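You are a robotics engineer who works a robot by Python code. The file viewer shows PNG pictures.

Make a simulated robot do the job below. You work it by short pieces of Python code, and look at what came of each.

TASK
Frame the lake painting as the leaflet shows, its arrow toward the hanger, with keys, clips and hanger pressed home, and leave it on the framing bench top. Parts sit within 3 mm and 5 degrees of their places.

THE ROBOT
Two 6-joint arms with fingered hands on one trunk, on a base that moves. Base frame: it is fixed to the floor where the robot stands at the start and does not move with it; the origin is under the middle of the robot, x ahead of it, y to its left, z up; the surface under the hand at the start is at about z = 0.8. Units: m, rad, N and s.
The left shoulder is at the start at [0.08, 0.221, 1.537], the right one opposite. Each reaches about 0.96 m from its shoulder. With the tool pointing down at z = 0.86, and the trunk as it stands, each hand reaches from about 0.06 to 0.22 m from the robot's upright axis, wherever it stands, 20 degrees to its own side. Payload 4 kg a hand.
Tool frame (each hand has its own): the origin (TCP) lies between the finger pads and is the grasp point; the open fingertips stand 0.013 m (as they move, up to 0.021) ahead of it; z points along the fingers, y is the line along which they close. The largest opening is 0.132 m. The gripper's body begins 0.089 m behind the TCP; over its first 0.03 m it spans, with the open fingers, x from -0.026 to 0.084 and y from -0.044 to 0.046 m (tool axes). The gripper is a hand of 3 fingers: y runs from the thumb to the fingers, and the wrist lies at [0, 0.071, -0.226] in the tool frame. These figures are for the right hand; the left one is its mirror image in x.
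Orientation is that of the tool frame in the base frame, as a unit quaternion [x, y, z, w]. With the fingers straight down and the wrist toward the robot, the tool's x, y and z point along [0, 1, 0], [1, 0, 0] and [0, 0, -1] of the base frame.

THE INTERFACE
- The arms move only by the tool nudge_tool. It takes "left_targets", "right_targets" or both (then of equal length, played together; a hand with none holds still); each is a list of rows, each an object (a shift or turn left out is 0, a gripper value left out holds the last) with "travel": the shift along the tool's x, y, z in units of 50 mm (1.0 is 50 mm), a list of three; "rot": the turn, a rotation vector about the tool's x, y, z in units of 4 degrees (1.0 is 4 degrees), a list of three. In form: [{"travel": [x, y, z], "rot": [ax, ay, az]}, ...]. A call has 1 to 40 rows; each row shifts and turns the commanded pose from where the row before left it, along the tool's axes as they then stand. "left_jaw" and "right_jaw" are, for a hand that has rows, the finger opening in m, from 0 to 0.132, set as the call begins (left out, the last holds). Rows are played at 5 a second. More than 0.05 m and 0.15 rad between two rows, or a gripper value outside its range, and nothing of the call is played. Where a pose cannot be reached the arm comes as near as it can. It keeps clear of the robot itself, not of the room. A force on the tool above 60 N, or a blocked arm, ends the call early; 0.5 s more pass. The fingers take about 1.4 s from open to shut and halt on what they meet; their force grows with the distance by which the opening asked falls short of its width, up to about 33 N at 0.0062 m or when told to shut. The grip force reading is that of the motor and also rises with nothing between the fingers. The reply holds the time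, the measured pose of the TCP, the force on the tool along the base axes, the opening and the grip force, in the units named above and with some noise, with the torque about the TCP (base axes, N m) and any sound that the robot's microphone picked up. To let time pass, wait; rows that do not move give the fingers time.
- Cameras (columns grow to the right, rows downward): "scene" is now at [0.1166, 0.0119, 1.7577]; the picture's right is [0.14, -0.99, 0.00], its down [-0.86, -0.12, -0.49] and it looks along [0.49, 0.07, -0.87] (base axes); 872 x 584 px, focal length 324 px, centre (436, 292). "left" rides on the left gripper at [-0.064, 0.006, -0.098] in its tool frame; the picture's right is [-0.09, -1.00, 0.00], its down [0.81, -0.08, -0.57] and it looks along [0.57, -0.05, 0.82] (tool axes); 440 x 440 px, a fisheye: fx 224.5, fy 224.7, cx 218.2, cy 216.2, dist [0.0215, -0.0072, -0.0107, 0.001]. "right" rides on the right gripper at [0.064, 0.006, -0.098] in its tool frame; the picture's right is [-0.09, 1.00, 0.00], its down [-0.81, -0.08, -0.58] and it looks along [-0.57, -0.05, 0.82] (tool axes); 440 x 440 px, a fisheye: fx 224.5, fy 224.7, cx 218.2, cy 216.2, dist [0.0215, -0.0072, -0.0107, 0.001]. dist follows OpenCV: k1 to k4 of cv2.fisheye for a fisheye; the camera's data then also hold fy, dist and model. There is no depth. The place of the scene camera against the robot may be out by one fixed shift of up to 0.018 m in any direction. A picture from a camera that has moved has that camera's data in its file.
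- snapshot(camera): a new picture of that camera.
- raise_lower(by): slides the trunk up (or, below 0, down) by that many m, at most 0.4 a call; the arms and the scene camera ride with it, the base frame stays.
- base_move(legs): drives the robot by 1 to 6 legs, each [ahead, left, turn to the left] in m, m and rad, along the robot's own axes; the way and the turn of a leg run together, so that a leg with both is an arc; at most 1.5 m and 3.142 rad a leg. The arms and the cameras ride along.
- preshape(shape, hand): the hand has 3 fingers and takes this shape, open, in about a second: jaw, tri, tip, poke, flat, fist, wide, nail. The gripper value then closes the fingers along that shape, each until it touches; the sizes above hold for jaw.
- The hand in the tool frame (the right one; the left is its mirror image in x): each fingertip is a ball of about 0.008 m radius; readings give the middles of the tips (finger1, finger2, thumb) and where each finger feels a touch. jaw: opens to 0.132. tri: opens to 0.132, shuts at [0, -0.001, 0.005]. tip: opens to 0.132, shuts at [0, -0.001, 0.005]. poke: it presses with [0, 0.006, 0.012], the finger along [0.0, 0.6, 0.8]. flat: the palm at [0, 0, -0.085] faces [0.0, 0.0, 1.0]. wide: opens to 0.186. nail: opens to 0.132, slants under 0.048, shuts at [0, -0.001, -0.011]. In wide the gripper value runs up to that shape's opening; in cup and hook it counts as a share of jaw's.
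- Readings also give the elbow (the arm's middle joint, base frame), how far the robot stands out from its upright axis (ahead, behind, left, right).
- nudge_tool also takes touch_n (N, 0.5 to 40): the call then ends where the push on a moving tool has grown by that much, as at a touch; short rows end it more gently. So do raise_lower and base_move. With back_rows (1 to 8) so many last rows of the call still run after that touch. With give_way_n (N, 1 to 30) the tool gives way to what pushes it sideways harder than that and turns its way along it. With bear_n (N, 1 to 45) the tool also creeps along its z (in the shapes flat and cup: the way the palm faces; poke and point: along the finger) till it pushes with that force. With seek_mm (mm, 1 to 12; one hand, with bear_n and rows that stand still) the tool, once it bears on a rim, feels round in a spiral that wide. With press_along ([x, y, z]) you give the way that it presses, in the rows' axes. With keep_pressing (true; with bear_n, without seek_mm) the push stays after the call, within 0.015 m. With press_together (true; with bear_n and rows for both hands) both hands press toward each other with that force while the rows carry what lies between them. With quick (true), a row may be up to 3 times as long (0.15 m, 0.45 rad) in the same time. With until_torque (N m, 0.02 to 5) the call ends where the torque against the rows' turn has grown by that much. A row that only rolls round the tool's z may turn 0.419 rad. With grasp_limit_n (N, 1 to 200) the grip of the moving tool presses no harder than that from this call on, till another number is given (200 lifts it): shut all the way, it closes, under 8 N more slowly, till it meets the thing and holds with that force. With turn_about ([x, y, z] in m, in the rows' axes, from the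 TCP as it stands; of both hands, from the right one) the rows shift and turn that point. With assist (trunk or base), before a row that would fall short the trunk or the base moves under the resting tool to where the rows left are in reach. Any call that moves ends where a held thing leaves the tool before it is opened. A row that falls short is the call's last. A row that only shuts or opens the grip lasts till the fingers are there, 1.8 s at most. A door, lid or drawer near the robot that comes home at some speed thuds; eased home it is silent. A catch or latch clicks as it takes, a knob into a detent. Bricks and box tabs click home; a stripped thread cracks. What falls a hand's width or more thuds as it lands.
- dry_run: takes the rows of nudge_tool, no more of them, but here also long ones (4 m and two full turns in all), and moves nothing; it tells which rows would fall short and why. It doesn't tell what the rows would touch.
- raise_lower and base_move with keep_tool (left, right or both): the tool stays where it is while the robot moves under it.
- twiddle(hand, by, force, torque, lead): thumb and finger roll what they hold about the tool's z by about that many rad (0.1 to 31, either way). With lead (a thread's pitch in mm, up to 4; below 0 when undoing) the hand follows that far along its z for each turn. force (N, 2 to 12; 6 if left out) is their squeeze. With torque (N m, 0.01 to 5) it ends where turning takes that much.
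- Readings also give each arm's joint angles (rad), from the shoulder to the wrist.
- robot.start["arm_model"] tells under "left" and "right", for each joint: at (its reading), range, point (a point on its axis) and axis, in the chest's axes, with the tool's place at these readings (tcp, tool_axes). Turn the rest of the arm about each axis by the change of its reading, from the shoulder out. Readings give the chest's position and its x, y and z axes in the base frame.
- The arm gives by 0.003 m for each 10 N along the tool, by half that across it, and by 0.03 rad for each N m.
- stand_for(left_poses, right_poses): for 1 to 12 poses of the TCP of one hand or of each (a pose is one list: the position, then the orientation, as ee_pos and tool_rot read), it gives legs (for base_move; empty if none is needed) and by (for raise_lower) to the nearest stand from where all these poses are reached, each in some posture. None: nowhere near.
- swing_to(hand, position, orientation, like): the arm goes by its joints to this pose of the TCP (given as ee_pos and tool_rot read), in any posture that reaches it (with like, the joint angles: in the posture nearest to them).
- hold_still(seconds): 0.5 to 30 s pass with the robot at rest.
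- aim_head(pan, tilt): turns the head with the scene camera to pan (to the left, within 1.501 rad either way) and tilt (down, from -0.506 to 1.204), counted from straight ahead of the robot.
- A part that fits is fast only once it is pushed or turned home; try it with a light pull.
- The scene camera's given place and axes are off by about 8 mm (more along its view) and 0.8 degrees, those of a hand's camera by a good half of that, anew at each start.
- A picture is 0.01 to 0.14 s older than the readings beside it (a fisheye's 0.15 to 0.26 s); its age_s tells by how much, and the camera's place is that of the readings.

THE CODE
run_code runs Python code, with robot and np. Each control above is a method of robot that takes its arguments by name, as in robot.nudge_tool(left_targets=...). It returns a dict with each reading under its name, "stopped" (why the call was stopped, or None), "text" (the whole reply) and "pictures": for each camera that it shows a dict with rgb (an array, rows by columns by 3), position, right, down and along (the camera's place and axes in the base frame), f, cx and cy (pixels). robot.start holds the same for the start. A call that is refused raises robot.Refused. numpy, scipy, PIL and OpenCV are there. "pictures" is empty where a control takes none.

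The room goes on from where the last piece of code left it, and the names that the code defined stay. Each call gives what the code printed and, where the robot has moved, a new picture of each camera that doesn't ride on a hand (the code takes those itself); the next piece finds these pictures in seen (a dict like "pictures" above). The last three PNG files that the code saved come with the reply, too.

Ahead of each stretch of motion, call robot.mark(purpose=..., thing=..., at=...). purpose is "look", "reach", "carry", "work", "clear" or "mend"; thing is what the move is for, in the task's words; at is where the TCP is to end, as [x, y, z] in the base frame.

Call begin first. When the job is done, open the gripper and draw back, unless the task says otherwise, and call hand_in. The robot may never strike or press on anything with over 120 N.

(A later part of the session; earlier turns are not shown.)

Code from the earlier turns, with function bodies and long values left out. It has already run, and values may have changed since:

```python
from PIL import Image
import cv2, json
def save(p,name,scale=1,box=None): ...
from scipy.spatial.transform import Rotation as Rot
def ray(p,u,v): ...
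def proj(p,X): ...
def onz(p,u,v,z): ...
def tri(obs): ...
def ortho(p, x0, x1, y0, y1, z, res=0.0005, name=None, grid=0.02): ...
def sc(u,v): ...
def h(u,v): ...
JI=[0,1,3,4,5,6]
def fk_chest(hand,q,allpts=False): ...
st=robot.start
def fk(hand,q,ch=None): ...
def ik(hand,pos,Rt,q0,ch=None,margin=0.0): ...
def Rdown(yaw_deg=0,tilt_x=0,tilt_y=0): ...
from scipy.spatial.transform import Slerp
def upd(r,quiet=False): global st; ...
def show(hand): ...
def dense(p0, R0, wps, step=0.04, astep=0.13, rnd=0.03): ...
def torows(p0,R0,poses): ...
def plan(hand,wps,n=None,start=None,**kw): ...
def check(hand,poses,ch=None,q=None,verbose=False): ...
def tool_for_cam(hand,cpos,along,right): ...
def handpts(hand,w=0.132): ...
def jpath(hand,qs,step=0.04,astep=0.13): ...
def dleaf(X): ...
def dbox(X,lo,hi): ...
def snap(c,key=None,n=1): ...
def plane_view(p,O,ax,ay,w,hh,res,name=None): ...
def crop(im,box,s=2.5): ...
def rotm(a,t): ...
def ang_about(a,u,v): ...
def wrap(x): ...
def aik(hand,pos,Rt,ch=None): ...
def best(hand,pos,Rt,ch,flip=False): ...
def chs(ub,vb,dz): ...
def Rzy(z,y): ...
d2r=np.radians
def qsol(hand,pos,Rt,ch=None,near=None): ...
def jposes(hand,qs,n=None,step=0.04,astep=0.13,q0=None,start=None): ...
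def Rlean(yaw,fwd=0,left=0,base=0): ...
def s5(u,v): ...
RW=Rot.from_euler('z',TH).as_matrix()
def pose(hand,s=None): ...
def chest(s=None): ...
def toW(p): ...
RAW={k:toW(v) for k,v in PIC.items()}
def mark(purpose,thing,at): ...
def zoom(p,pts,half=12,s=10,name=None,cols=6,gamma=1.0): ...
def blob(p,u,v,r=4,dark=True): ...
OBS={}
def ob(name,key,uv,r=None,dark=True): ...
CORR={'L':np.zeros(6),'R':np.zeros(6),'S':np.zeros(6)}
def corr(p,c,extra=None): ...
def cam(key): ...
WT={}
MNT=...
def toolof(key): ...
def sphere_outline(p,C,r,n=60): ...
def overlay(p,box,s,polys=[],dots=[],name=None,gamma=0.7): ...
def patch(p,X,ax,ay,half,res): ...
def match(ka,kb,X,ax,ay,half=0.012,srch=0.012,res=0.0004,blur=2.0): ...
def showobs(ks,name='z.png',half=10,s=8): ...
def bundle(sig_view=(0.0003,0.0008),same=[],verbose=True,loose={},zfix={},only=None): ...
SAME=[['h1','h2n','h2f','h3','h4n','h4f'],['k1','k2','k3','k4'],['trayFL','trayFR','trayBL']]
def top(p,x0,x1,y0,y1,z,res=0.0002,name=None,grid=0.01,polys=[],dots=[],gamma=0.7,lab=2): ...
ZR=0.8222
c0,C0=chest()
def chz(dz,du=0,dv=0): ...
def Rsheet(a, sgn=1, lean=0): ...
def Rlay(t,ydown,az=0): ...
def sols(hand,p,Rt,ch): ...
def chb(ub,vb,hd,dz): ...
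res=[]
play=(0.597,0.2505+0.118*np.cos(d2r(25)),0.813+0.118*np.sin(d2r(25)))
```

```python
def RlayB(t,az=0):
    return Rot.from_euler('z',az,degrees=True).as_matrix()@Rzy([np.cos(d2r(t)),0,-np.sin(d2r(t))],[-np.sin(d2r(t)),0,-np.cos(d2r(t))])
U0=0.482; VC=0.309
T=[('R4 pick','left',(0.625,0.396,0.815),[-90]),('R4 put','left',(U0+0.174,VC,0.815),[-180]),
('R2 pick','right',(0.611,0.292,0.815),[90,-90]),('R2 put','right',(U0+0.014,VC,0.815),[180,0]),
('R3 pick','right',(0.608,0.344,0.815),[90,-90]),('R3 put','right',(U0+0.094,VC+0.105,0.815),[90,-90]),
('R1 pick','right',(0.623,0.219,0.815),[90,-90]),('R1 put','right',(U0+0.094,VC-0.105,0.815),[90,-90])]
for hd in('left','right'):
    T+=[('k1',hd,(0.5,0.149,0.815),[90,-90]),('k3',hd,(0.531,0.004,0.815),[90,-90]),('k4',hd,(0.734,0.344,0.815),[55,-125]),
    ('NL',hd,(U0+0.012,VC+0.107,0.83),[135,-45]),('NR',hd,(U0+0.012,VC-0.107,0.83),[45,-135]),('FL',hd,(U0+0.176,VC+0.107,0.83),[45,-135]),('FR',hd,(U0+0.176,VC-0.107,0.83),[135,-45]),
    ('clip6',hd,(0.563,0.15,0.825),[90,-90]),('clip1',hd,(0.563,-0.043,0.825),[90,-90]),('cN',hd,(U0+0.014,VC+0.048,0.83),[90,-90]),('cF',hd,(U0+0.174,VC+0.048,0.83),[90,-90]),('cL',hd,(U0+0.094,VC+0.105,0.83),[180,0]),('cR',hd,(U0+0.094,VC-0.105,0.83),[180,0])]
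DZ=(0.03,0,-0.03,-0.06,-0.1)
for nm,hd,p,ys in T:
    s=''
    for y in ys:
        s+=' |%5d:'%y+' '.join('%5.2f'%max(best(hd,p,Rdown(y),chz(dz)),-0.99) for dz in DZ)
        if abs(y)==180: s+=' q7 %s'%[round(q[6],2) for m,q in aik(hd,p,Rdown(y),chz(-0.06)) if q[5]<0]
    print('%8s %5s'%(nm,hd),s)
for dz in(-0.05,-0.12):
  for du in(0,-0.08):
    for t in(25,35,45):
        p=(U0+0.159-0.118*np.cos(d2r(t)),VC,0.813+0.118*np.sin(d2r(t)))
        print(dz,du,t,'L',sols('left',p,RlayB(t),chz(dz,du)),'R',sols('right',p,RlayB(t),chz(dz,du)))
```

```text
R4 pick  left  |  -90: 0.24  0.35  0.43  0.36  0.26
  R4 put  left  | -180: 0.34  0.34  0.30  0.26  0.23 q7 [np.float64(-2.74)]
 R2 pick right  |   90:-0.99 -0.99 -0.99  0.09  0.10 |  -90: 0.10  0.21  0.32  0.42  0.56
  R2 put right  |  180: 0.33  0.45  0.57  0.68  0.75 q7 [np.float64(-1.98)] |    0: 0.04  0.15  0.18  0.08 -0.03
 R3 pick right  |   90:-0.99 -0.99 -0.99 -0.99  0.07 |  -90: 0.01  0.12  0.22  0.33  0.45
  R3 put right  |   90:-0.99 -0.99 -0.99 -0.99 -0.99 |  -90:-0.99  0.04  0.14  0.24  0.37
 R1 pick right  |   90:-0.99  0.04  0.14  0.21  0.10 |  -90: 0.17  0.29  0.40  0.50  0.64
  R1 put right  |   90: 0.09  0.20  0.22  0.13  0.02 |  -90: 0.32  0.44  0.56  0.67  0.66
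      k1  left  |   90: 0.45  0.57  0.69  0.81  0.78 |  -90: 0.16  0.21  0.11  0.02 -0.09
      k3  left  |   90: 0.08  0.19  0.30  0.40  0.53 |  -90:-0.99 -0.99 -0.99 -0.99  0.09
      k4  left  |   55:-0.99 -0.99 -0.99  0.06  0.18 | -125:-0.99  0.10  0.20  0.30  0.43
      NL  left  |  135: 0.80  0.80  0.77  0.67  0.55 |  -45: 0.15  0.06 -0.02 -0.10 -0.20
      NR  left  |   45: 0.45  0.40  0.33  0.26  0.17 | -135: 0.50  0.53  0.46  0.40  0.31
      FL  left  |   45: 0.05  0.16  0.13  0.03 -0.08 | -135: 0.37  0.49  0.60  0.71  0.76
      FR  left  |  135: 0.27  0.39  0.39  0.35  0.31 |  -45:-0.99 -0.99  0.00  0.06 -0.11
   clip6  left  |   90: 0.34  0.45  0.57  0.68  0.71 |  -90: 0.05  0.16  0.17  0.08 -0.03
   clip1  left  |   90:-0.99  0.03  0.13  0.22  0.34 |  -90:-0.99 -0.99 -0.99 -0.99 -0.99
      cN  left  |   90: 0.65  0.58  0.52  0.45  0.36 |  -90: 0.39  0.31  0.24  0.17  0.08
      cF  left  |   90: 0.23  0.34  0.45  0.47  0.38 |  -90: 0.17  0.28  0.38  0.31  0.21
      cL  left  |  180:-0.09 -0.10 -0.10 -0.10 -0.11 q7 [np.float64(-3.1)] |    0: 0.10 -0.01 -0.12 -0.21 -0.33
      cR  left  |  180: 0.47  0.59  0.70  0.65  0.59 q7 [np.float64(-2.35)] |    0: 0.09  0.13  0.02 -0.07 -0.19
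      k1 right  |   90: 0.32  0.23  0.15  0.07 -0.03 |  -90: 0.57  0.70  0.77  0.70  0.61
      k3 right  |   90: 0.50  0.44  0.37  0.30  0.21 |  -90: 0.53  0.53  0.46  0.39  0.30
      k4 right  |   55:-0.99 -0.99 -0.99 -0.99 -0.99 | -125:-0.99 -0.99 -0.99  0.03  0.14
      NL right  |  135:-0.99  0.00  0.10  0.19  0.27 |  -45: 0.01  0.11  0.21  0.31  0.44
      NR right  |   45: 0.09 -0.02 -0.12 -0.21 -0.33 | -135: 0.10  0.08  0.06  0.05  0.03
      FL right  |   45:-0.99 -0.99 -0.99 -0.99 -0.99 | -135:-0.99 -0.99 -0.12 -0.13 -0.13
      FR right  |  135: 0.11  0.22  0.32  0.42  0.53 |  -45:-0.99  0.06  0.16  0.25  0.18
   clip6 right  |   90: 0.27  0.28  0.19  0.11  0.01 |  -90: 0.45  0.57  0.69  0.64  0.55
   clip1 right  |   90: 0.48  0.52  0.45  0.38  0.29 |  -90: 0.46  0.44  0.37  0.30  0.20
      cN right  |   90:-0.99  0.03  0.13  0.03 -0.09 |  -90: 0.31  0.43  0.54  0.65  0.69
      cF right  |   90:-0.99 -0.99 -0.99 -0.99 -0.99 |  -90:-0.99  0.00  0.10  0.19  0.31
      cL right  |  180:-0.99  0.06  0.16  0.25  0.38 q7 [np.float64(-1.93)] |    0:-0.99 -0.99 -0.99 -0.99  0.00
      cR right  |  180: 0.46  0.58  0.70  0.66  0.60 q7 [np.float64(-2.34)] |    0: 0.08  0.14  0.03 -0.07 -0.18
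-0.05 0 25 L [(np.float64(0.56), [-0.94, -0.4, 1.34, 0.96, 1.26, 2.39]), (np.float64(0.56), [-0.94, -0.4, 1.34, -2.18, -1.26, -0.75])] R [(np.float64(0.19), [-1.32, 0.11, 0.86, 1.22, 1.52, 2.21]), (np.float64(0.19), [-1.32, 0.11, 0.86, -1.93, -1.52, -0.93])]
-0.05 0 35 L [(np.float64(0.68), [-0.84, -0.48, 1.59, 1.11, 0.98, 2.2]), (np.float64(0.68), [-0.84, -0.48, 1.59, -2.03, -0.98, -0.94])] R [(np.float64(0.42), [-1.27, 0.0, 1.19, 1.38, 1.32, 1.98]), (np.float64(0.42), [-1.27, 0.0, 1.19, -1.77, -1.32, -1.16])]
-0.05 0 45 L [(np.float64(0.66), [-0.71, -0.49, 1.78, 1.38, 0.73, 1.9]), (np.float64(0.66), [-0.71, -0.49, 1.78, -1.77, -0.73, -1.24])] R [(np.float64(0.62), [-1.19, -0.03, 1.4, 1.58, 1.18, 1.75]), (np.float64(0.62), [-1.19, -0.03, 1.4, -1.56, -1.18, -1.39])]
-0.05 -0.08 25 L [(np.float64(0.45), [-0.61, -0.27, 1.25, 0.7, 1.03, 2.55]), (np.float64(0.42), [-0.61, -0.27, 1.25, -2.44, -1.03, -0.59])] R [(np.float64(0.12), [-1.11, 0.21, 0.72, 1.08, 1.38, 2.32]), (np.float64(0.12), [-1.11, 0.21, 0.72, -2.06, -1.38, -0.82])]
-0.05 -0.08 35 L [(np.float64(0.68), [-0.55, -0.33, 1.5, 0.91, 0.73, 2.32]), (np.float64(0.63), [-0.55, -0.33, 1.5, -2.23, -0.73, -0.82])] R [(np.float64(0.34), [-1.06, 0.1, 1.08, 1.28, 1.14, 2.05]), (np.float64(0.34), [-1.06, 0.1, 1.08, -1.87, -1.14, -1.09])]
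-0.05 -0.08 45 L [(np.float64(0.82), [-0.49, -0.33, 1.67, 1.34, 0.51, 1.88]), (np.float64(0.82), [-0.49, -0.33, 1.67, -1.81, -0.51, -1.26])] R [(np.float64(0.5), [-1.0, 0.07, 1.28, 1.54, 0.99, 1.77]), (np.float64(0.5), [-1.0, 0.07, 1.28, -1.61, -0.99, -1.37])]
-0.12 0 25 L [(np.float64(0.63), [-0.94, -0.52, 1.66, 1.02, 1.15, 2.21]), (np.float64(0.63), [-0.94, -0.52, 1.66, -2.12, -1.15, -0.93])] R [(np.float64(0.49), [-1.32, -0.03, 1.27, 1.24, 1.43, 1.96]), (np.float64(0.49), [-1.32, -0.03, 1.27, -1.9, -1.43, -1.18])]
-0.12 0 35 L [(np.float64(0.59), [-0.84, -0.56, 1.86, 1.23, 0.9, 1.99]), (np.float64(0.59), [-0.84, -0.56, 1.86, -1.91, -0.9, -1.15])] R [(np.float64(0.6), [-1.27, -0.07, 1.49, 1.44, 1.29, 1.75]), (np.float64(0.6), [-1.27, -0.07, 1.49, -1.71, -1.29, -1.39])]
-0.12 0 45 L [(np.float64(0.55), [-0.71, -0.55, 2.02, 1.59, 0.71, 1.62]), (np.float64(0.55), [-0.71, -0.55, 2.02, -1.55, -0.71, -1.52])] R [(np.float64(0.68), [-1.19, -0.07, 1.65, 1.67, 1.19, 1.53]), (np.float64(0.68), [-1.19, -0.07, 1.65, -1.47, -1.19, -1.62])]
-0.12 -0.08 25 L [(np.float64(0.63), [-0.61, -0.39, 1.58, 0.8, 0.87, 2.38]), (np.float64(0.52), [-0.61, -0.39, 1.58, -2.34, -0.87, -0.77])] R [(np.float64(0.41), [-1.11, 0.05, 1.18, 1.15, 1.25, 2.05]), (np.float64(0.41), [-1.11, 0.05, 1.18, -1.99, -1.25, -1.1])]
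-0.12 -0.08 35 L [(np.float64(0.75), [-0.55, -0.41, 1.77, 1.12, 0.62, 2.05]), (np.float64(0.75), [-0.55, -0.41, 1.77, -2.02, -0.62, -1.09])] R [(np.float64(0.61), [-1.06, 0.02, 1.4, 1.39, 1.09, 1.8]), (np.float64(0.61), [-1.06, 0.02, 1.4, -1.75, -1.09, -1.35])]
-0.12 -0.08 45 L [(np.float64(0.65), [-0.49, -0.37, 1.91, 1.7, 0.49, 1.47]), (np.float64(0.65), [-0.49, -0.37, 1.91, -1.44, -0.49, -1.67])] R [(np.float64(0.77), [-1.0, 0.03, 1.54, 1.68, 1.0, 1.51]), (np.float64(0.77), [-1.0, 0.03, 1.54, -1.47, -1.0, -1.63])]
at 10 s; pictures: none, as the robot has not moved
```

```python
def snap(c,key=None,n=4):
    ims=[robot.snapshot(camera=c)['pictures'][c] for i in range(n)]
    p=dict(ims[-1]); good=[i for i in ims if np.linalg.norm(i['position']-p['position'])<0.00015]
    p['rgb']=np.mean([i['rgb'].astype(float) for i in good],0).round().astype(np.uint8)
    if len(good)<n: print('  camera still moving',[(np.round((i['position']-p['position'])*1e3,1)).tolist() for i in ims])
    if key: RAW[key]=toW(p); return cam(key)
    return corr(toW(p),CORR[c[0].upper()])
def yawof(Rt): return np.degrees(np.arctan2(Rt[1,1],Rt[0,1]))
def show(hand):
    p,Rt=pose(hand)
    print(hand,'pos',p,'yaw %.2f'%yawof(Rt),'z',Rt[:,2],'F',(RW.T@st[hand+'_wrist_force']).round(1),'T',(RW.T@st[hand+'_torque']).round(2),'w',st[hand+'_width'],'g',st[hand+'_finger_force'],'q',np.array(st[hand+'_joint angles'])[JI].round(2))
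def upd(r,quiet=False):
    global st
    st={**st,**{k:v for k,v in r.items() if k not in('pictures',)}}
    if not quiet:
        print('t',r.get('time'),'stopped',r.get('stopped'))
        known=('time','left_','right_','trunk travel','robot x','stands out','chest','head pan')
        for ln in r['text'].split('\n'):
            if 'joints allow' in ln: continue
            if not ln.startswith(known) or 'touch' in ln or 'feel' in ln: print('  |',ln)
    return r
def margins(hand,poses):
    q=np.array(st[hand+'_joint angles']); mm=9; jump=0
    for p,Rt in poses:
        o=aik(hand,p,Rt)
        if not o: return -9,9
        m,qn=min(o,key=lambda x:np.abs(x[1]-q).sum()); mm=min(mm,m); jump=max(jump,np.abs(qn-q).max()); q=qn
    return round(float(mm),3),round(float(jump),2)
def go(hand,wps,jaw=None,step=0.04,astep=0.13,rnd=0.03,pad=0,force=False,start=None,**kw):
    rows,poses=plan(hand,wps,step=step,astep=astep,rnd=rnd,start=start)
    m,j=margins(hand,poses)
    if (m<0 or j>0.8) and not force: raise RuntimeError('margin %s jump %s'%(m,j))
    rows+=[{}]*0+[{'travel':[0,0,0]}]*pad
    a={hand+'_targets':rows}
    if jaw is not None: a[hand+'_jaw']=float(jaw)
    r=upd(robot.nudge_tool(**a,**kw)); show(hand)
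    p,Rt=pose(hand); print('   err mm',((p-poses[-1][0])*1e3).round(1),'deg',np.degrees(Rot.from_matrix(Rt@poses[-1][1].T).as_rotvec()).round(2),'margin',m,'rows',len(rows))
    return r
def tips(hand): return np.array(st[hand+'_fingertips'])
def railpoly(c,ang,Lr,z=None,lip=False):
    # c = middle of the top face, ang = direction of the outer side (deg)
    o=np.array([np.cos(d2r(ang)),np.sin(d2r(ang)),0]); t=np.array([-o[1],o[0],0]); c=np.array([c[0],c[1],ZR if z is None else z])
    return np.array([c+0.014*o+Lr/2*t,c+0.014*o-Lr/2*t,c-0.014*o-(Lr/2-0.028)*t,c-0.014*o+(Lr/2-0.028)*t])
mark('reach','long frame rail',(0.625,0.396,0.865))
upd(robot.raise_lower(by=-0.035)); show('left'); show('right')
go('left',[((0.625,0.396,0.868),Rdown(-90))],jaw=0.034)
print(tips('left'))
p=snap('left','L3',6); print(toolof('L3')[0],yawof(toolof('L3')[1]))
save(p,'l.png',2.5)
top(p,0.49,0.77,0.25,0.44,ZR,0.00025,'a.png',polys=[railpoly((0.6252,0.3957),90,0.238)]);
```

```text
t 11.2 stopped None
left pos [0.5911 0.3306 0.9465] yaw -90.06 z [ 0.1099 -0.0024 -0.9939] F [-1.  -0.3 -0.6] T [ 0.01 -0.01  0.01] w 0.1321 g 0.2 q [-0.44  0.01  1.8  -0.73 -1.95 -1.32]
right pos [0.5468 0.0018 0.9436] yaw 89.93 z [ 0.0479 -0.0028 -0.9988] F [-0.2 -0.3  0.4] T [-0.02 -0.01  0.  ] w 0.1321 g 0.0 q [-0.29 -0.13  1.94 -0.73 -1.9  -1.48]
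t 12.4 stopped None
left pos [0.6236 0.3965 0.869 ] yaw -90.06 z [ 0.0001  0.002  -1.    ] F [-0.9  1.3  0.2] T [0.02 0.01 0.01] w 0.059 g 0.1 q [-0.23  0.09  1.48 -0.69 -1.72 -1.39]
   err mm [-1.4  0.5  1. ] deg [ 0.11 -0.01 -0.06] margin 0.14 rows 3
[[-0.0116  0.0389  0.0055]
 [ 0.0124  0.0378  0.0054]
 [ 0.0007 -0.0391  0.0047]]
  camera still moving [[-0.1, 0.1, -0.1], [0.0, 0.0, 0.0], [0.0, 0.0, 0.0], [0.0, 0.0, 0.0], [0.0, 0.0, 0.0], [0.0, 0.0, 0.0]]
[0.625  0.3981 0.8678] -90.14247206804941
at 13 s; pictures: scene, l.png, a.png
```

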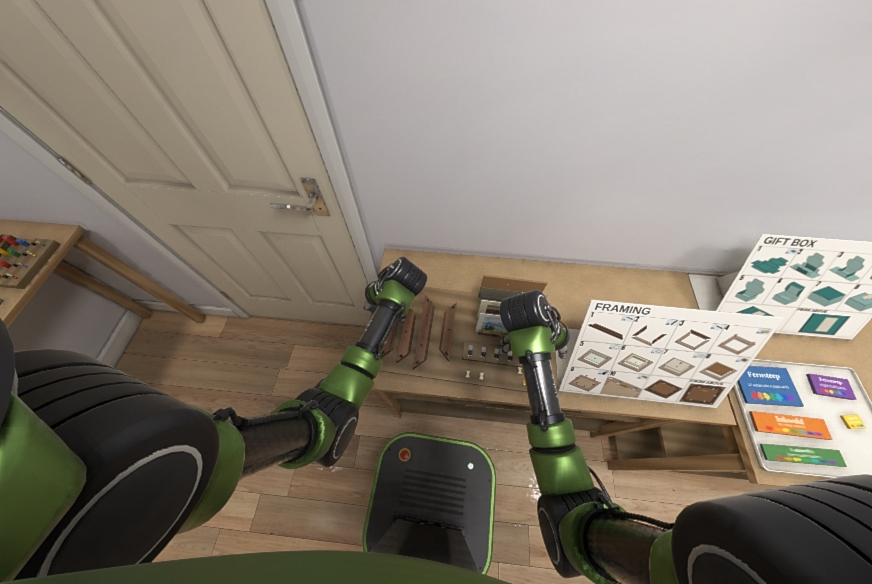

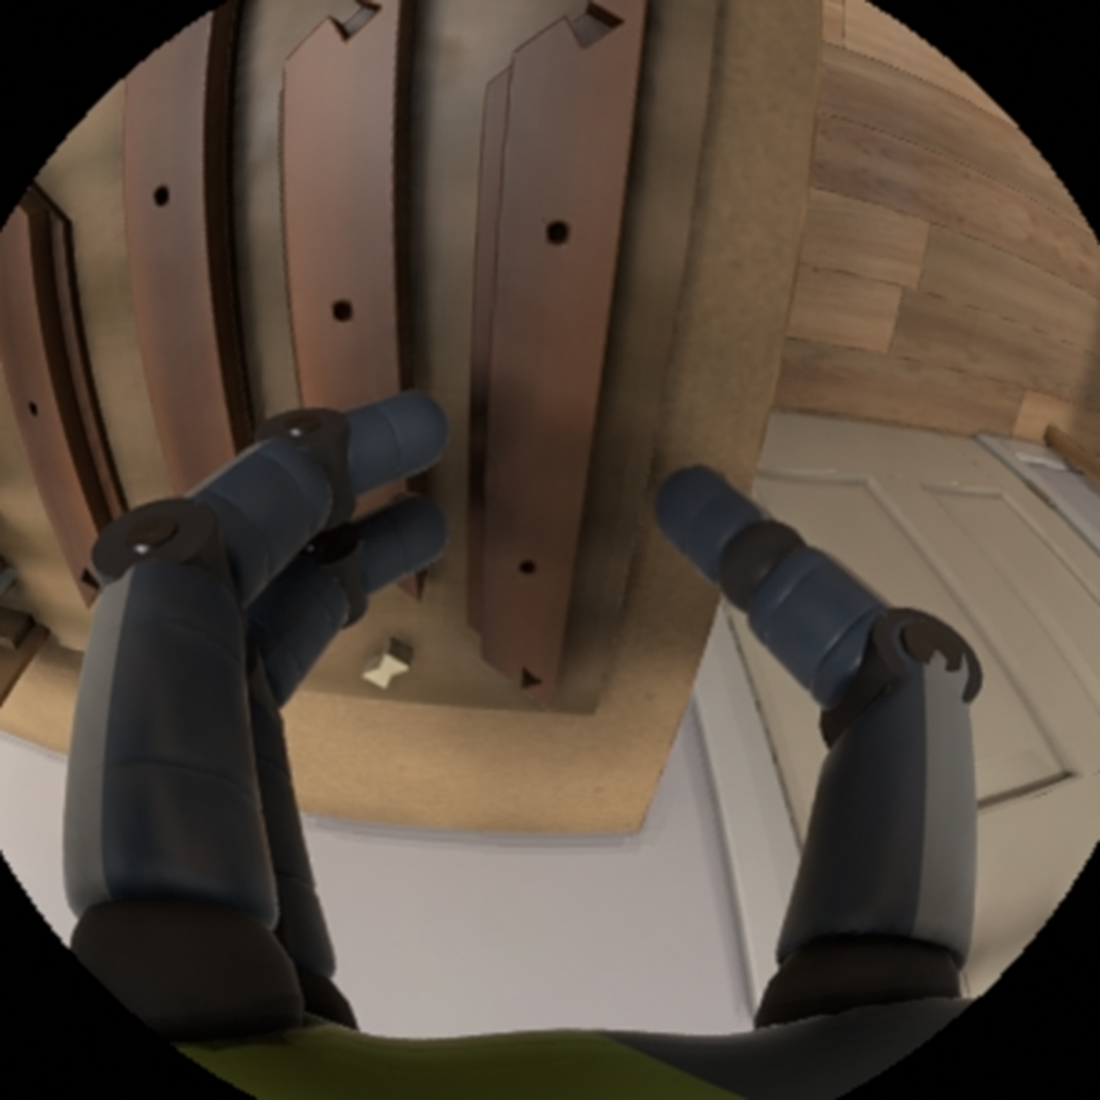

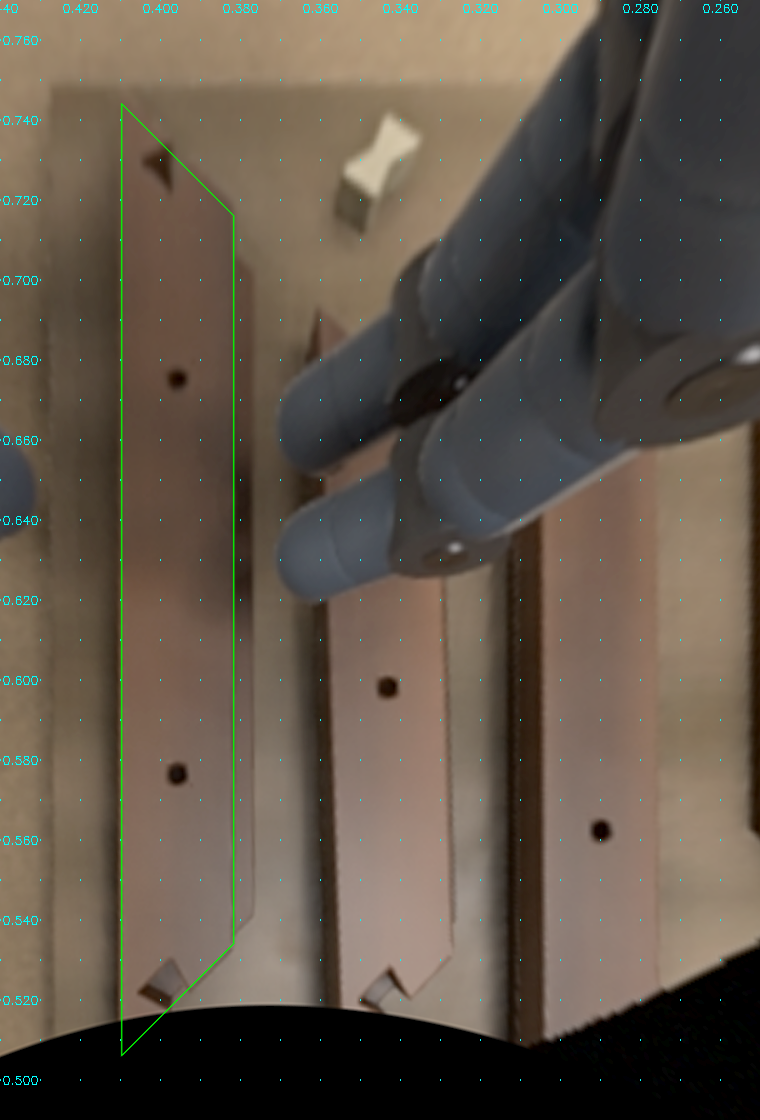

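```python
p=snap('left','L3',6); print(toolof('L3')[0])
for nm,uv,r in[('h4n',(557,232),7),('h4f',(528,567),5),('h3',(342,310),6),('h2n',(161,195),6),('h1',(33,408),3.5)]: ob(nm,'L3',h(*uv),r)
ob('k4','L3',h(386,668),11,False); WT[('k4','L3')]=0.6
ob('trayBL','L3',h(595,714)); ob('benchBL','L3',h(641,832))
LOOSE={k:(0.0008,0.0015) for k in('L0','L1','R0','R1','R2','R3')}
PT=bundle(same=SAME,loose=LOOSE,only=lambda n:n[0] in 'hk' or 'tray' in n or 'bench' in n)
def profile(key,x,name,res=0.00015):
    tp,Rt=toolof(key); p=cam(key)
    ys=np.arange(-0.09,0.09,res); zs=np.arange(-0.08,0.03,res); Y,Z=np.meshgrid(ys,zs)
    X=tp+np.stack([np.full_like(Y,x),Y,Z],-1)@Rt.T; uv=proj(p,X).astype(np.float32)
    im=cv2.remap(p['rgb'],uv[...,0],uv[...,1],cv2.INTER_CUBIC); im=np.ascontiguousarray((255*(im/255.)**0.7).astype(np.uint8))
    for y in np.arange(-0.08,0.081,0.01):
        cv2.putText(im,'%d'%round(y*1e3),(int((y+0.09)/res)-10,12),0,0.4,(0,255,255),1)
        for z in np.arange(-0.07,0.021,0.01): cv2.circle(im,(int((y+0.09)/res),int((z+0.08)/res)),1,(0,255,255),-1)
    for z in np.arange(-0.07,0.021,0.01): cv2.putText(im,'%d'%round(z*1e3),(2,int((z+0.08)/res)+4),0,0.4,(0,255,255),1)
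    if name: Image.fromarray(im).save(name)
    return im
profile('L3',-0.012,'a.png'); profile('L3',0.0,'b.png');
```

```text
[0.625  0.3981 0.8678]
L mm [-0.14  1.63  8.58] +- [0.79 0.84 1.16] deg [-0.38 -0.25  0.12] +- [0.1 0.1 0.1]
R mm [-1.06 -1.47  0.44] +- [0.76 0.76 1.12] deg [0.56 0.28 0.48] +- [0.14 0.12 0.1 ]
cost 68.6 nobs 123
 view L0 [-0.07 -0.1  -0.17] [-0.03  0.02 -0.03]
 view L1 [0.71 0.06 0.42] [-0.06 -0.13  0.1 ]
 view L2 [-0.15  0.07  0.36] [ 0.   -0.   -0.04]
 view L3 [ 0.05 -0.11 -0.44] [0.   0.01 0.01]
 view R0 [-0.34  0.26  0.52] [0.01 0.05 0.03]
 view R1 [0.71 0.46 0.05] [-0.03 -0.02  0.05]
 view R2 [-0.02 -0.5  -0.36] [-0.03  0.03 -0.01]
 view R3 [ 0.49 -0.17  0.59] [ 0.05 -0.06 -0.05]
 view R4 [-0.09  0.03 -0.09] [ 0.02  0.02 -0.02]
  benchBL [0.9066 0.484  0.7995] [2.6 1.7 2.2] [('L2', [-0.7, 0.3]), ('L0', [0.2, 0.0]), ('L3', [0.5, -0.1])]
  h1 [0.6226 0.2198 0.8239] [0.7 0.6 1.2] [('L2', [-0.2, 0.0]), ('L1', [-0.0, 0.1]), ('L0', [0.1, 0.0]), ('R4', [0.2, 0.2]), ('L3', [0.1, -0.1])]
  h2f [0.6592 0.2924 0.8239] [0.7 0.7 1.2] [('L2', [-0.0, 0.0]), ('L0', [0.0, 0.1])]
  h2n [0.5629 0.2921 0.8239] [0.7 0.7 1.2] [('L2', [-0.0, -0.0]), ('L1', [-0.1, -0.2]), ('R4', [0.2, -0.1]), ('L3', [0.0, 0.1])]
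  h3 [0.5979 0.3441 0.8239] [0.7 0.7 1.2] [('L2', [0.0, 0.1]), ('L1', [-0.0, -0.2]), ('L3', [-0.0, -0.0])]
  h4f [0.6734 0.3954 0.8239] [0.7 0.7 1.2] [('L2', [0.0, 0.2]), ('L0', [-0.1, 0.0]), ('L3', [-0.0, -0.2])]
  h4n [0.5768 0.3956 0.824 ] [0.7 0.8 1.2] [('L2', [0.1, -0.1]), ('L1', [-0.1, -0.1]), ('L3', [-0.0, 0.1])]
  k1 [0.5001 0.1495 0.8181] [0.7 0.6 1.2] [('L2', [-0.1, -0.3]), ('L1', [0.0, 0.2]), ('R4', [-0.1, 0.1])]
  k2 [0.5004 0.1112 0.8181] [0.6 0.6 1.2] [('L2', [-0.0, -0.2]), ('L1', [-0.1, 0.3]), ('R4', [-0.0, 0.0]), ('R0', [-0.3, -0.1])]
  k3 [0.5312 0.0051 0.8182] [0.6 0.5 1.2] [('R4', [0.0, -0.0]), ('L1', [0.1, -0.1]), ('R0', [0.2, 0.1])]
  k4 [0.7344 0.3436 0.8182] [0.8 0.7 1.2] [('L2', [0.3, -0.0]), ('L0', [0.0, -0.3]), ('L3', [-0.2, 0.1])]
  trayBL [0.767  0.4312 0.8064] [1.4 1.  1.6] [('L2', [-0.2, 0.6]), ('L0', [-0.2, 0.0]), ('L3', [0.1, -0.7])]
  trayFL [0.4756 0.4287 0.8064] [1.1 1.3 1.6] [('L2', [-0.4, 0.5]), ('L1', [1.1, -0.5])]
  trayFR [ 0.4786 -0.0593  0.8064] [0.9 0.8 1.6] [('R4', [0.2, 0.2]), ('L1', [-0.2, 0.2]), ('R0', [-0.4, 0.2])]
at 13 s; pictures: a.png, b.png
```

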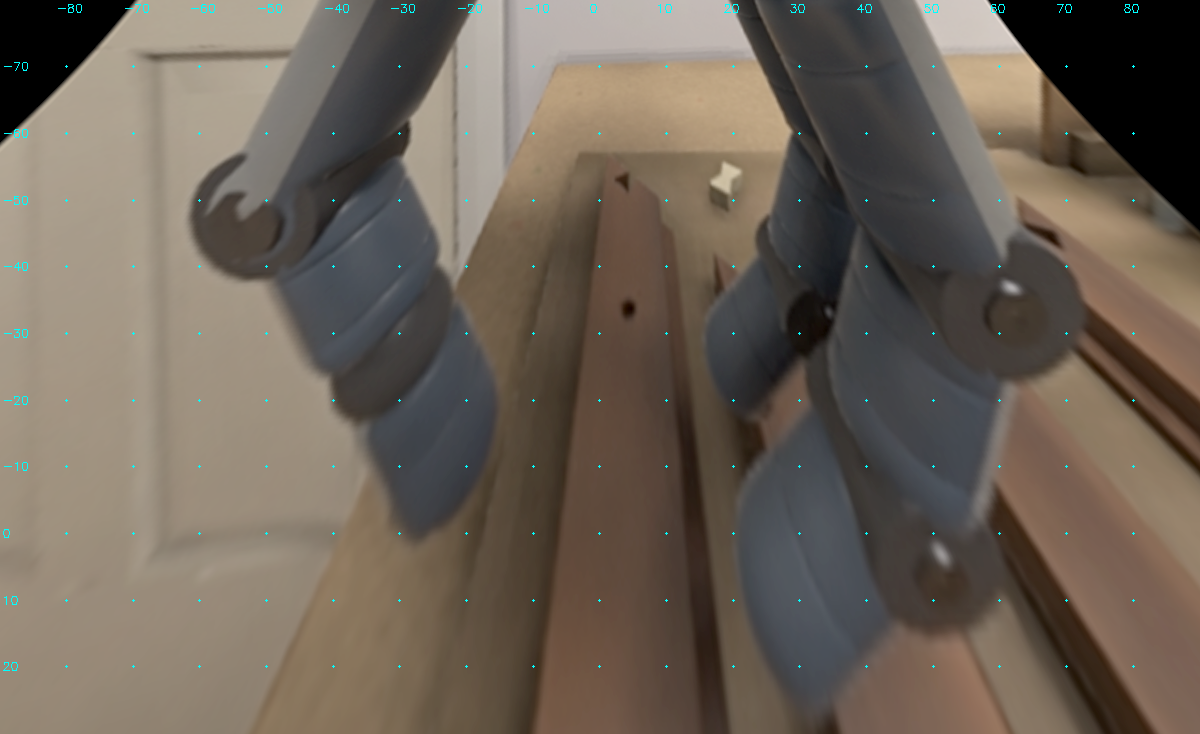

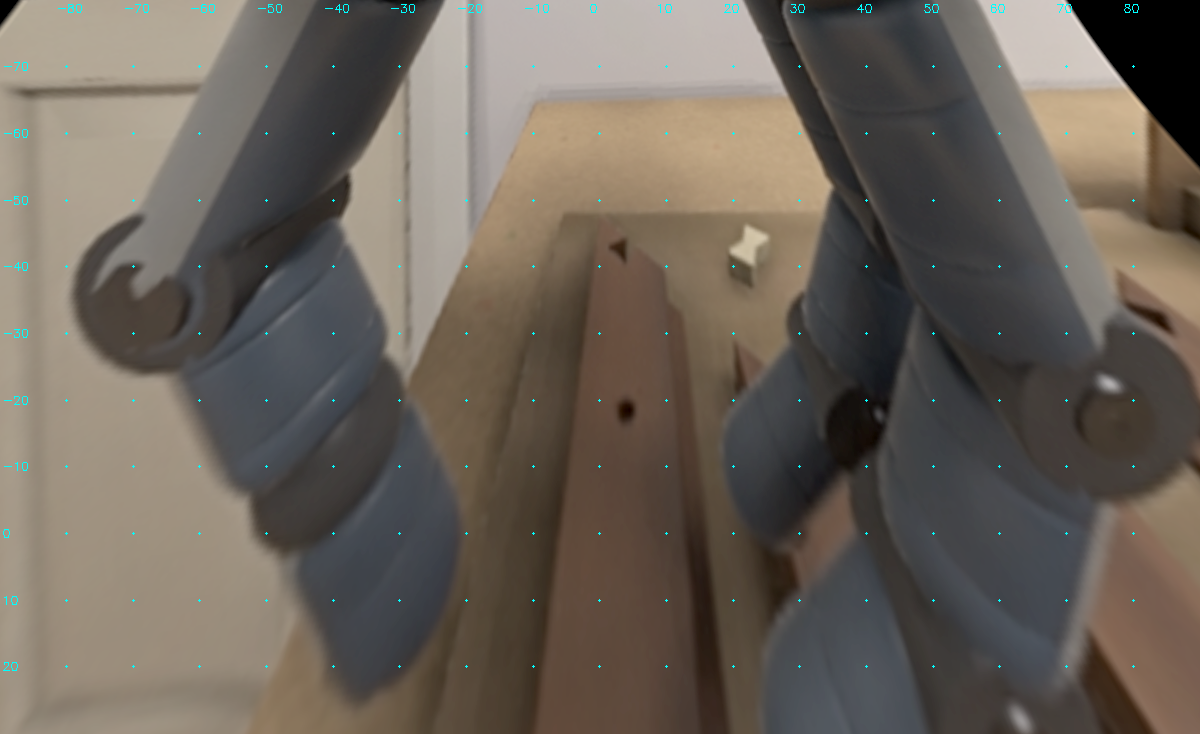

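```python
ZT=0.8062; ZR=0.8239
def cur(hand):
    c=hand[0].upper(); RAW[c+'tmp']=toW(robot.snapshot(camera=hand)['pictures'][hand]); return toolof(c+'tmp')
def settle(t=0.5,quiet=True): return upd(robot.hold_still(seconds=t),quiet)
def line(p0,R0,p1,R1,n):
    sl=Slerp([0,1],Rot.from_matrix([R0,R1])); return [(np.array(p0)+(np.array(p1)-p0)*(i+1)/n,sl((i+1)/n).as_matrix()) for i in range(n)]
def run(hand,poses,start,jaw=None,pad=0,force=False,rep=True,**kw):
    m,j=margins(hand,poses)
    if (m<0 or j>0.8) and not force: raise RuntimeError('margin %s jump %s'%(m,j))
    rows=torows(*start,poses)+[{'travel':[0,0,0]}]*pad
    a={hand+'_targets':rows}
    if jaw is not None: a[hand+'_jaw']=float(jaw)
    r=upd(robot.nudge_tool(**a,**kw)); show(hand)
    if rep:
        p,Rt=cur(hand); print('   now',p,'err mm',((p-poses[-1][0])*1e3).round(2),'deg',np.degrees(Rot.from_matrix(Rt@poses[-1][1].T).as_rotvec()).round(2),'margin',m,'rows',len(rows))
    return r
def go(hand,wps,jaw=None,step=0.04,astep=0.13,rnd=0.03,tail=[],**kw):
    s=cur(hand); rows,poses=plan(hand,wps,step=step,astep=astep,rnd=rnd,start=s)
    for p1,R1,n in tail: poses+=line(*poses[-1],p1,R1,n)
    return run(hand,poses,s,jaw,**kw)
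mark('reach','long frame rail',(0.6251,0.3962,0.8265))
go('left',[((0.6251,0.3962,0.842),Rdown(-90))],jaw=0.032,step=0.013,pad=2)
print(tips('left'))
p=snap('left','L4',6)
top(p,0.53,0.72,0.32,0.44,ZR,0.0002,'a.png',polys=[railpoly((0.6251,0.3955),90,0.238)]);
```

```text
t 14.2 stopped None
left pos [0.6232 0.3951 0.8426] yaw -90.06 z [ 0.0001  0.002  -1.    ] F [0.2 0.4 0.4] T [ 0.01  0.02 -0.03] w 0.0322 g 0.1 q [-0.24  0.11  1.39 -0.68 -1.66 -1.34]
   now [0.624  0.3952 0.8412] err mm [-1.09 -1.03 -0.8 ] deg [ 0.12  0.01 -0.05] margin 0.327 rows 4
[[-0.0119  0.0239  0.0048]
 [ 0.0123  0.0237  0.0058]
 [ 0.     -0.0253  0.0043]]
at 14 s; pictures: scene, a.png
```

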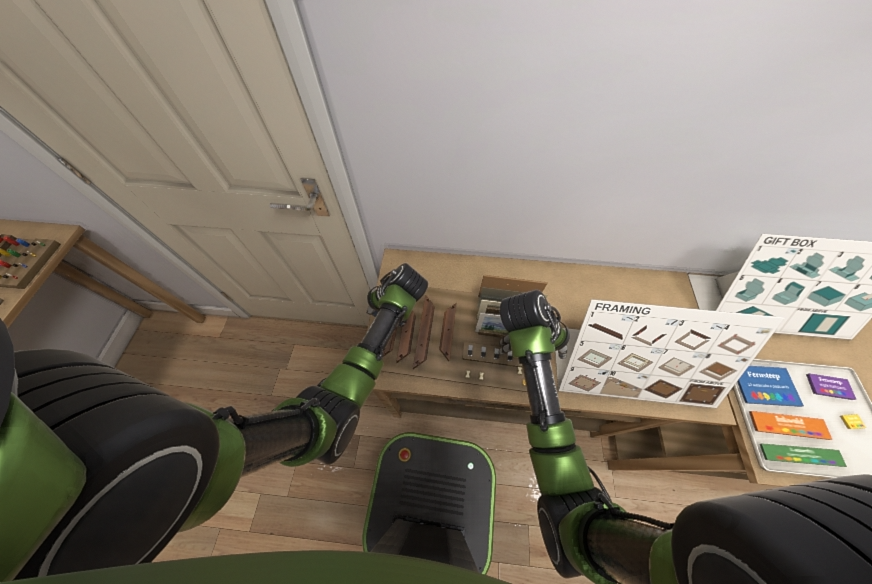

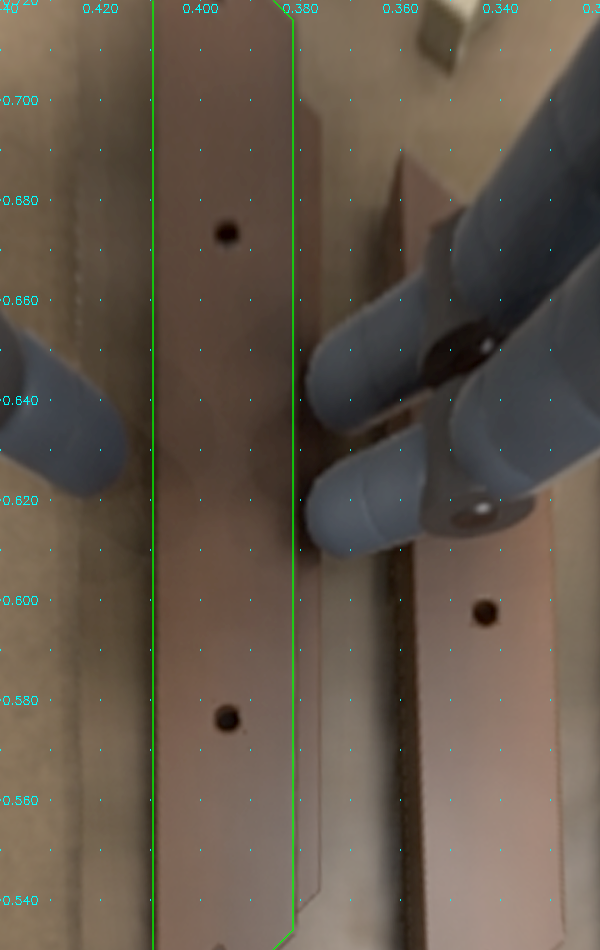

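```python
def holeat(p,X,r=None,z=None):
    X=np.array([X[0],X[1],ZR if z is None else z]); uv=proj(p,X); D=np.linalg.norm(X-p['position'])
    r=r or max(3,0.0036/D*224)
    uv=blob(p,*uv,r); return onz(p,*uv,X[2]),uv
for i in range(6):
    if i: settle(0.5)
    p=snap('left','Ltmp',2); a,uv=holeat(p,(0.5765,0.395)); tp,Rt=toolof('Ltmp')
    print(st['time'],'ee',pose('left')[0],'cam',tp,'%.2f'%yawof(Rt),'hole',a[:2],np.round(uv,2),'chest',chest()[0],'age',p['age_s'],'R',cur('right')[0])
```

```text
14.2 ee [0.6232 0.3951 0.8426] cam [0.624  0.3952 0.8412] -90.05 hole [0.5762 0.3945] [227.31  97.49] chest [0.1404 0.2023 1.5024] age 0.196 R [0.5473 0.0016 0.943 ]
14.8 ee [0.6232 0.3952 0.8426] cam [0.6239 0.3952 0.8412] -90.05 hole [0.576  0.3944] [227.05  97.36] chest [0.1404 0.2023 1.5024] age 0.208 R [0.5473 0.0016 0.943 ]
15.3 ee [0.6232 0.3952 0.8426] cam [0.6239 0.3952 0.8412] -90.04 hole [0.576  0.3944] [227.08  97.34] chest [0.1404 0.2023 1.5024] age 0.186 R [0.5473 0.0016 0.943 ]
15.8 ee [0.6233 0.3952 0.8426] cam [0.624  0.3952 0.8412] -90.05 hole [0.5761 0.3945] [227.15  97.28] chest [0.1404 0.2023 1.5024] age 0.198 R [0.5473 0.0016 0.943 ]
16.3 ee [0.6233 0.3952 0.8426] cam [0.6239 0.3952 0.8412] -90.04 hole [0.576  0.3944] [227.1   97.31] chest [0.1404 0.2023 1.5024] age 0.21 R [0.5473 0.0016 0.943 ]
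16.8 ee [0.6233 0.3952 0.8426] cam [0.624  0.3952 0.8412] -90.05 hole [0.5761 0.3944] [227.12  97.29] chest [0.1404 0.2023 1.5024] age 0.188 R [0.5473 0.0016 0.943 ]
at 17 s; pictures: scene
```

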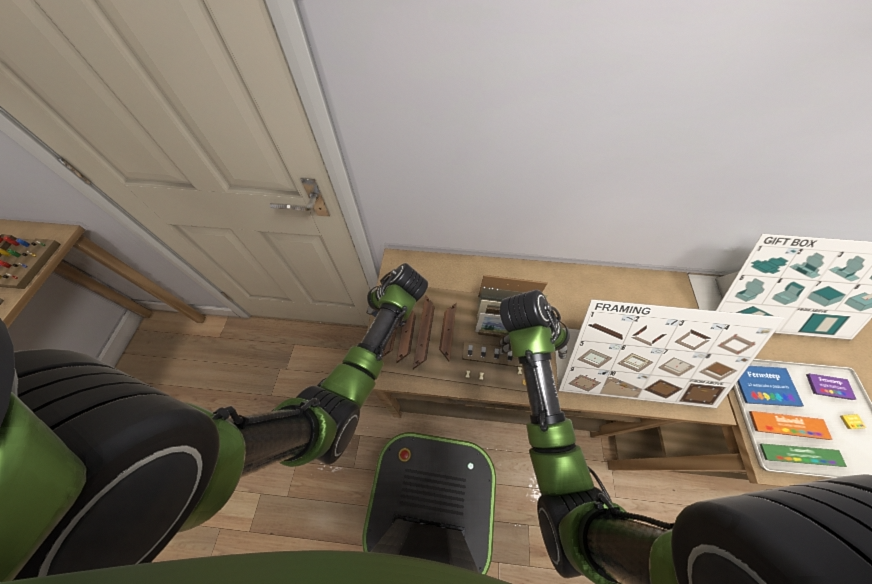

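```python
MLOG=[]
def mlog(hand):
    c=hand[0].upper(); cur(hand); p,Rt=pose(hand); m=Rt.T@(RAW[c+'tmp']['position']-p); MLOG.append((hand,m)); return m
for hd in('left','right'):
    m=mlog(hd); print(hd,m); c=hd[0].upper(); MNT[c]=(m,MNT[c][1])
p=snap('left','L4',6)
for nm in('h4n','h4f','h3','h2n','h1'):
    OBS[(nm,'L4')]=holeat(p,PT[nm])[1]
del OBS[('h1','L4')]
LOOSE.update({k:(0.0008,0.0015) for k in('L2','L3','R4')})
PT=bundle(same=SAME,loose=LOOSE,only=lambda n:n[0] in 'h')
ZR=PT['h4n'][2]; p=cam('L4'); a=holeat(p,PT['h4n'])[0]; b=holeat(p,PT['h4f'])[0]; print(a,b,cur('left')[0])
c=(a+b)/2
tg=np.array([c[0],c[1]-0.0003,ZR+0.003])
s=cur('left'); poses=line(*s,tg+[0,0,0.003],Rdown(-90),3); poses+=line(*poses[-1],tg,Rdown(-90),2)
r=run('left',poses,s,touch_n=3,pad=0)
```

```text
left [-0.0632  0.006  -0.0966]
right [ 0.0636  0.0059 -0.0977]
L mm [0.32 1.52 8.88] +- [0.81 0.89 1.22] deg [-0.4  -0.28  0.06] +- [0.11 0.11 0.1 ]
R mm [-1.13 -1.32  0.22] +- [0.83 0.83 1.17] deg [0.55 0.25 0.41] +- [0.14 0.13 0.11]
cost 65.8 nobs 127
 view L0 [-0.35 -0.07 -0.05] [-0.03  0.04 -0.03]
 view L1 [ 0.38 -0.29  0.66] [-0.04 -0.11  0.07]
 view L2 [-0.76 -0.33  0.71] [-0.02 -0.   -0.09]
 view L3 [-0.48 -0.96 -0.48] [-0.    0.01  0.02]
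 view L4 [ 0.12  0.16 -0.14] [ 0.    0.01 -0.01]
 view R0 [-0.3   0.29  0.43] [0.01 0.05 0.03]
 view R1 [ 0.66  0.54 -0.02] [-0.03 -0.02  0.05]
 view R2 [ 0.02 -0.43 -0.26] [-0.03  0.03 -0.  ]
 view R3 [ 0.28 -0.16  0.41] [ 0.06 -0.04 -0.05]
 view R4 [-0.33  0.18 -0.32] [ 0.07  0.05 -0.05]
  h1 [0.6222 0.2195 0.824 ] [0.7 0.7 1.3] [('L2', [-0.1, 0.0]), ('L1', [-0.0, 0.1]), ('L0', [0.1, 0.0]), ('R4', [0.1, 0.2]), ('L3', [0.1, -0.1])]
  h2f [0.6588 0.2921 0.824 ] [0.8 0.7 1.3] [('L2', [-0.0, 0.0]), ('L0', [-0.0, 0.0])]
  h2n [0.5626 0.2918 0.824 ] [0.7 0.7 1.3] [('L2', [0.0, 0.1]), ('L1', [-0.0, -0.1]), ('R4', [0.2, -0.1]), ('L3', [0.0, 0.1]), ('L4', [-0.0, -0.0])]
  h3 [0.5974 0.3437 0.824 ] [0.7 0.7 1.3] [('L2', [-0.0, 0.1]), ('L1', [0.0, -0.2]), ('L3', [0.0, -0.0]), ('L4', [-0.0, 0.0])]
  h4f [0.6728 0.395  0.824 ] [0.8 0.7 1.3] [('L2', [0.0, 0.2]), ('L0', [-0.1, 0.1]), ('L3', [0.0, 0.1]), ('L4', [-0.1, -0.2])]
  h4n [0.5763 0.395  0.8241] [0.8 0.8 1.3] [('L2', [-0.1, -0.2]), ('L1', [-0.1, -0.1]), ('L3', [-0.1, -0.1]), ('L4', [0.1, 0.1])]
  trayFL [0.4753 0.4283 0.8066] [1.2 1.3 1.6] [('L2', [-0.5, 0.5]), ('L1', [1.2, -0.5])]
[0.5761 0.3948 0.8241] [0.673  0.395  0.8241] [0.6232 0.3952 0.8426]
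t 18.1 stopped None
  | left_touch: [-, [0.012, 0.0371, 0.0037], -]
left pos [0.6253 0.3953 0.8272] yaw -89.60 z [ 0.0001  0.002  -1.    ] F [0.6 0.1 0.8] T [-0.01 -0.01  0.01] w 0.0324 g 0.0 q [-0.24  0.12  1.32 -0.68 -1.63 -1.3 ]
   now [0.6251 0.3946 0.8293] err mm [0.54 0.03 2.2 ] deg [0.09 0.03 0.48] margin 0.362 rows 5
at 18 s; pictures: scene
```

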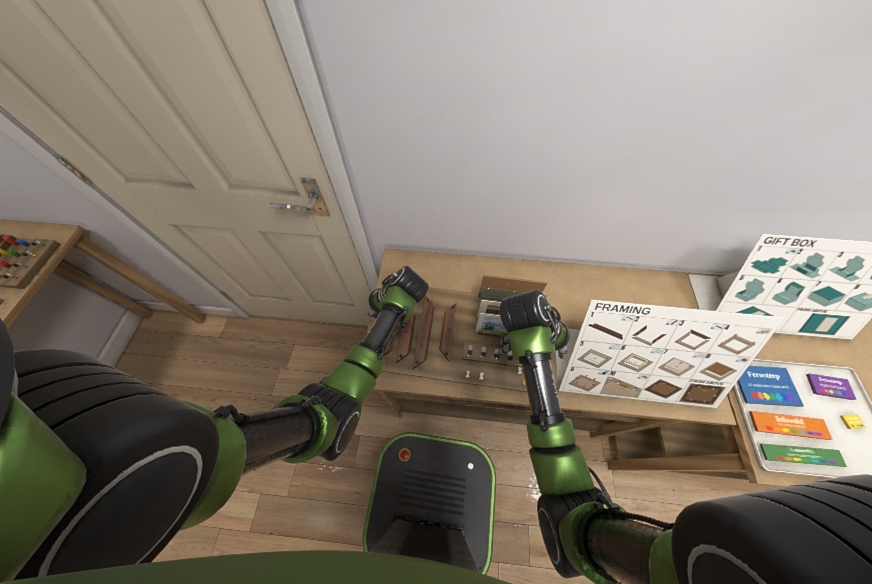

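```python
p=snap('left','Ltmp',2); print('before',holeat(p,PT['h4n'])[0],holeat(p,PT['h4f'])[0],holeat(p,PT['h3'])[0],mlog('left'))
r=upd(robot.nudge_tool(left_targets=[{'travel':[0,0,0]}]*3,left_jaw=0.02)); show('left'); print(cur('left')[0],mlog('left'),tips('left'))
p=snap('left','L5',6); print('after',holeat(p,PT['h4n'])[0],holeat(p,PT['h4f'])[0],holeat(p,PT['h3'])[0])
save(p,'l.png',2.5)
```

```text
before [0.5769 0.3945 0.8241] [0.6743 0.3948 0.8241] [0.5982 0.3431 0.8241] [-0.0633  0.0067 -0.0987]
t 19.4 stopped None
  | left_touch: [[-0.0106, 0.0189, 0.0116], [0.012, 0.0191, 0.0106], [-0.0003, -0.0121, 0.0027]]
left pos [0.6253 0.3953 0.8271] yaw -89.60 z [ 0.  0. -1.] F [-0.1  0.2  0.4] T [0.   0.   0.03] w 0.0265 g 32.7 q [-0.24  0.12  1.32 -0.68 -1.63 -1.3 ]
[0.6252 0.3947 0.8292] [-0.0633  0.0068 -0.0987] [[-0.0126  0.0207  0.0054]
 [ 0.0119  0.0207  0.0061]
 [-0.0001 -0.0181  0.0019]]
after [0.5769 0.3932 0.8241] [0.678  0.394  0.8241] [0.5985 0.3425 0.8241]
at 19 s; pictures: scene, l.png
```

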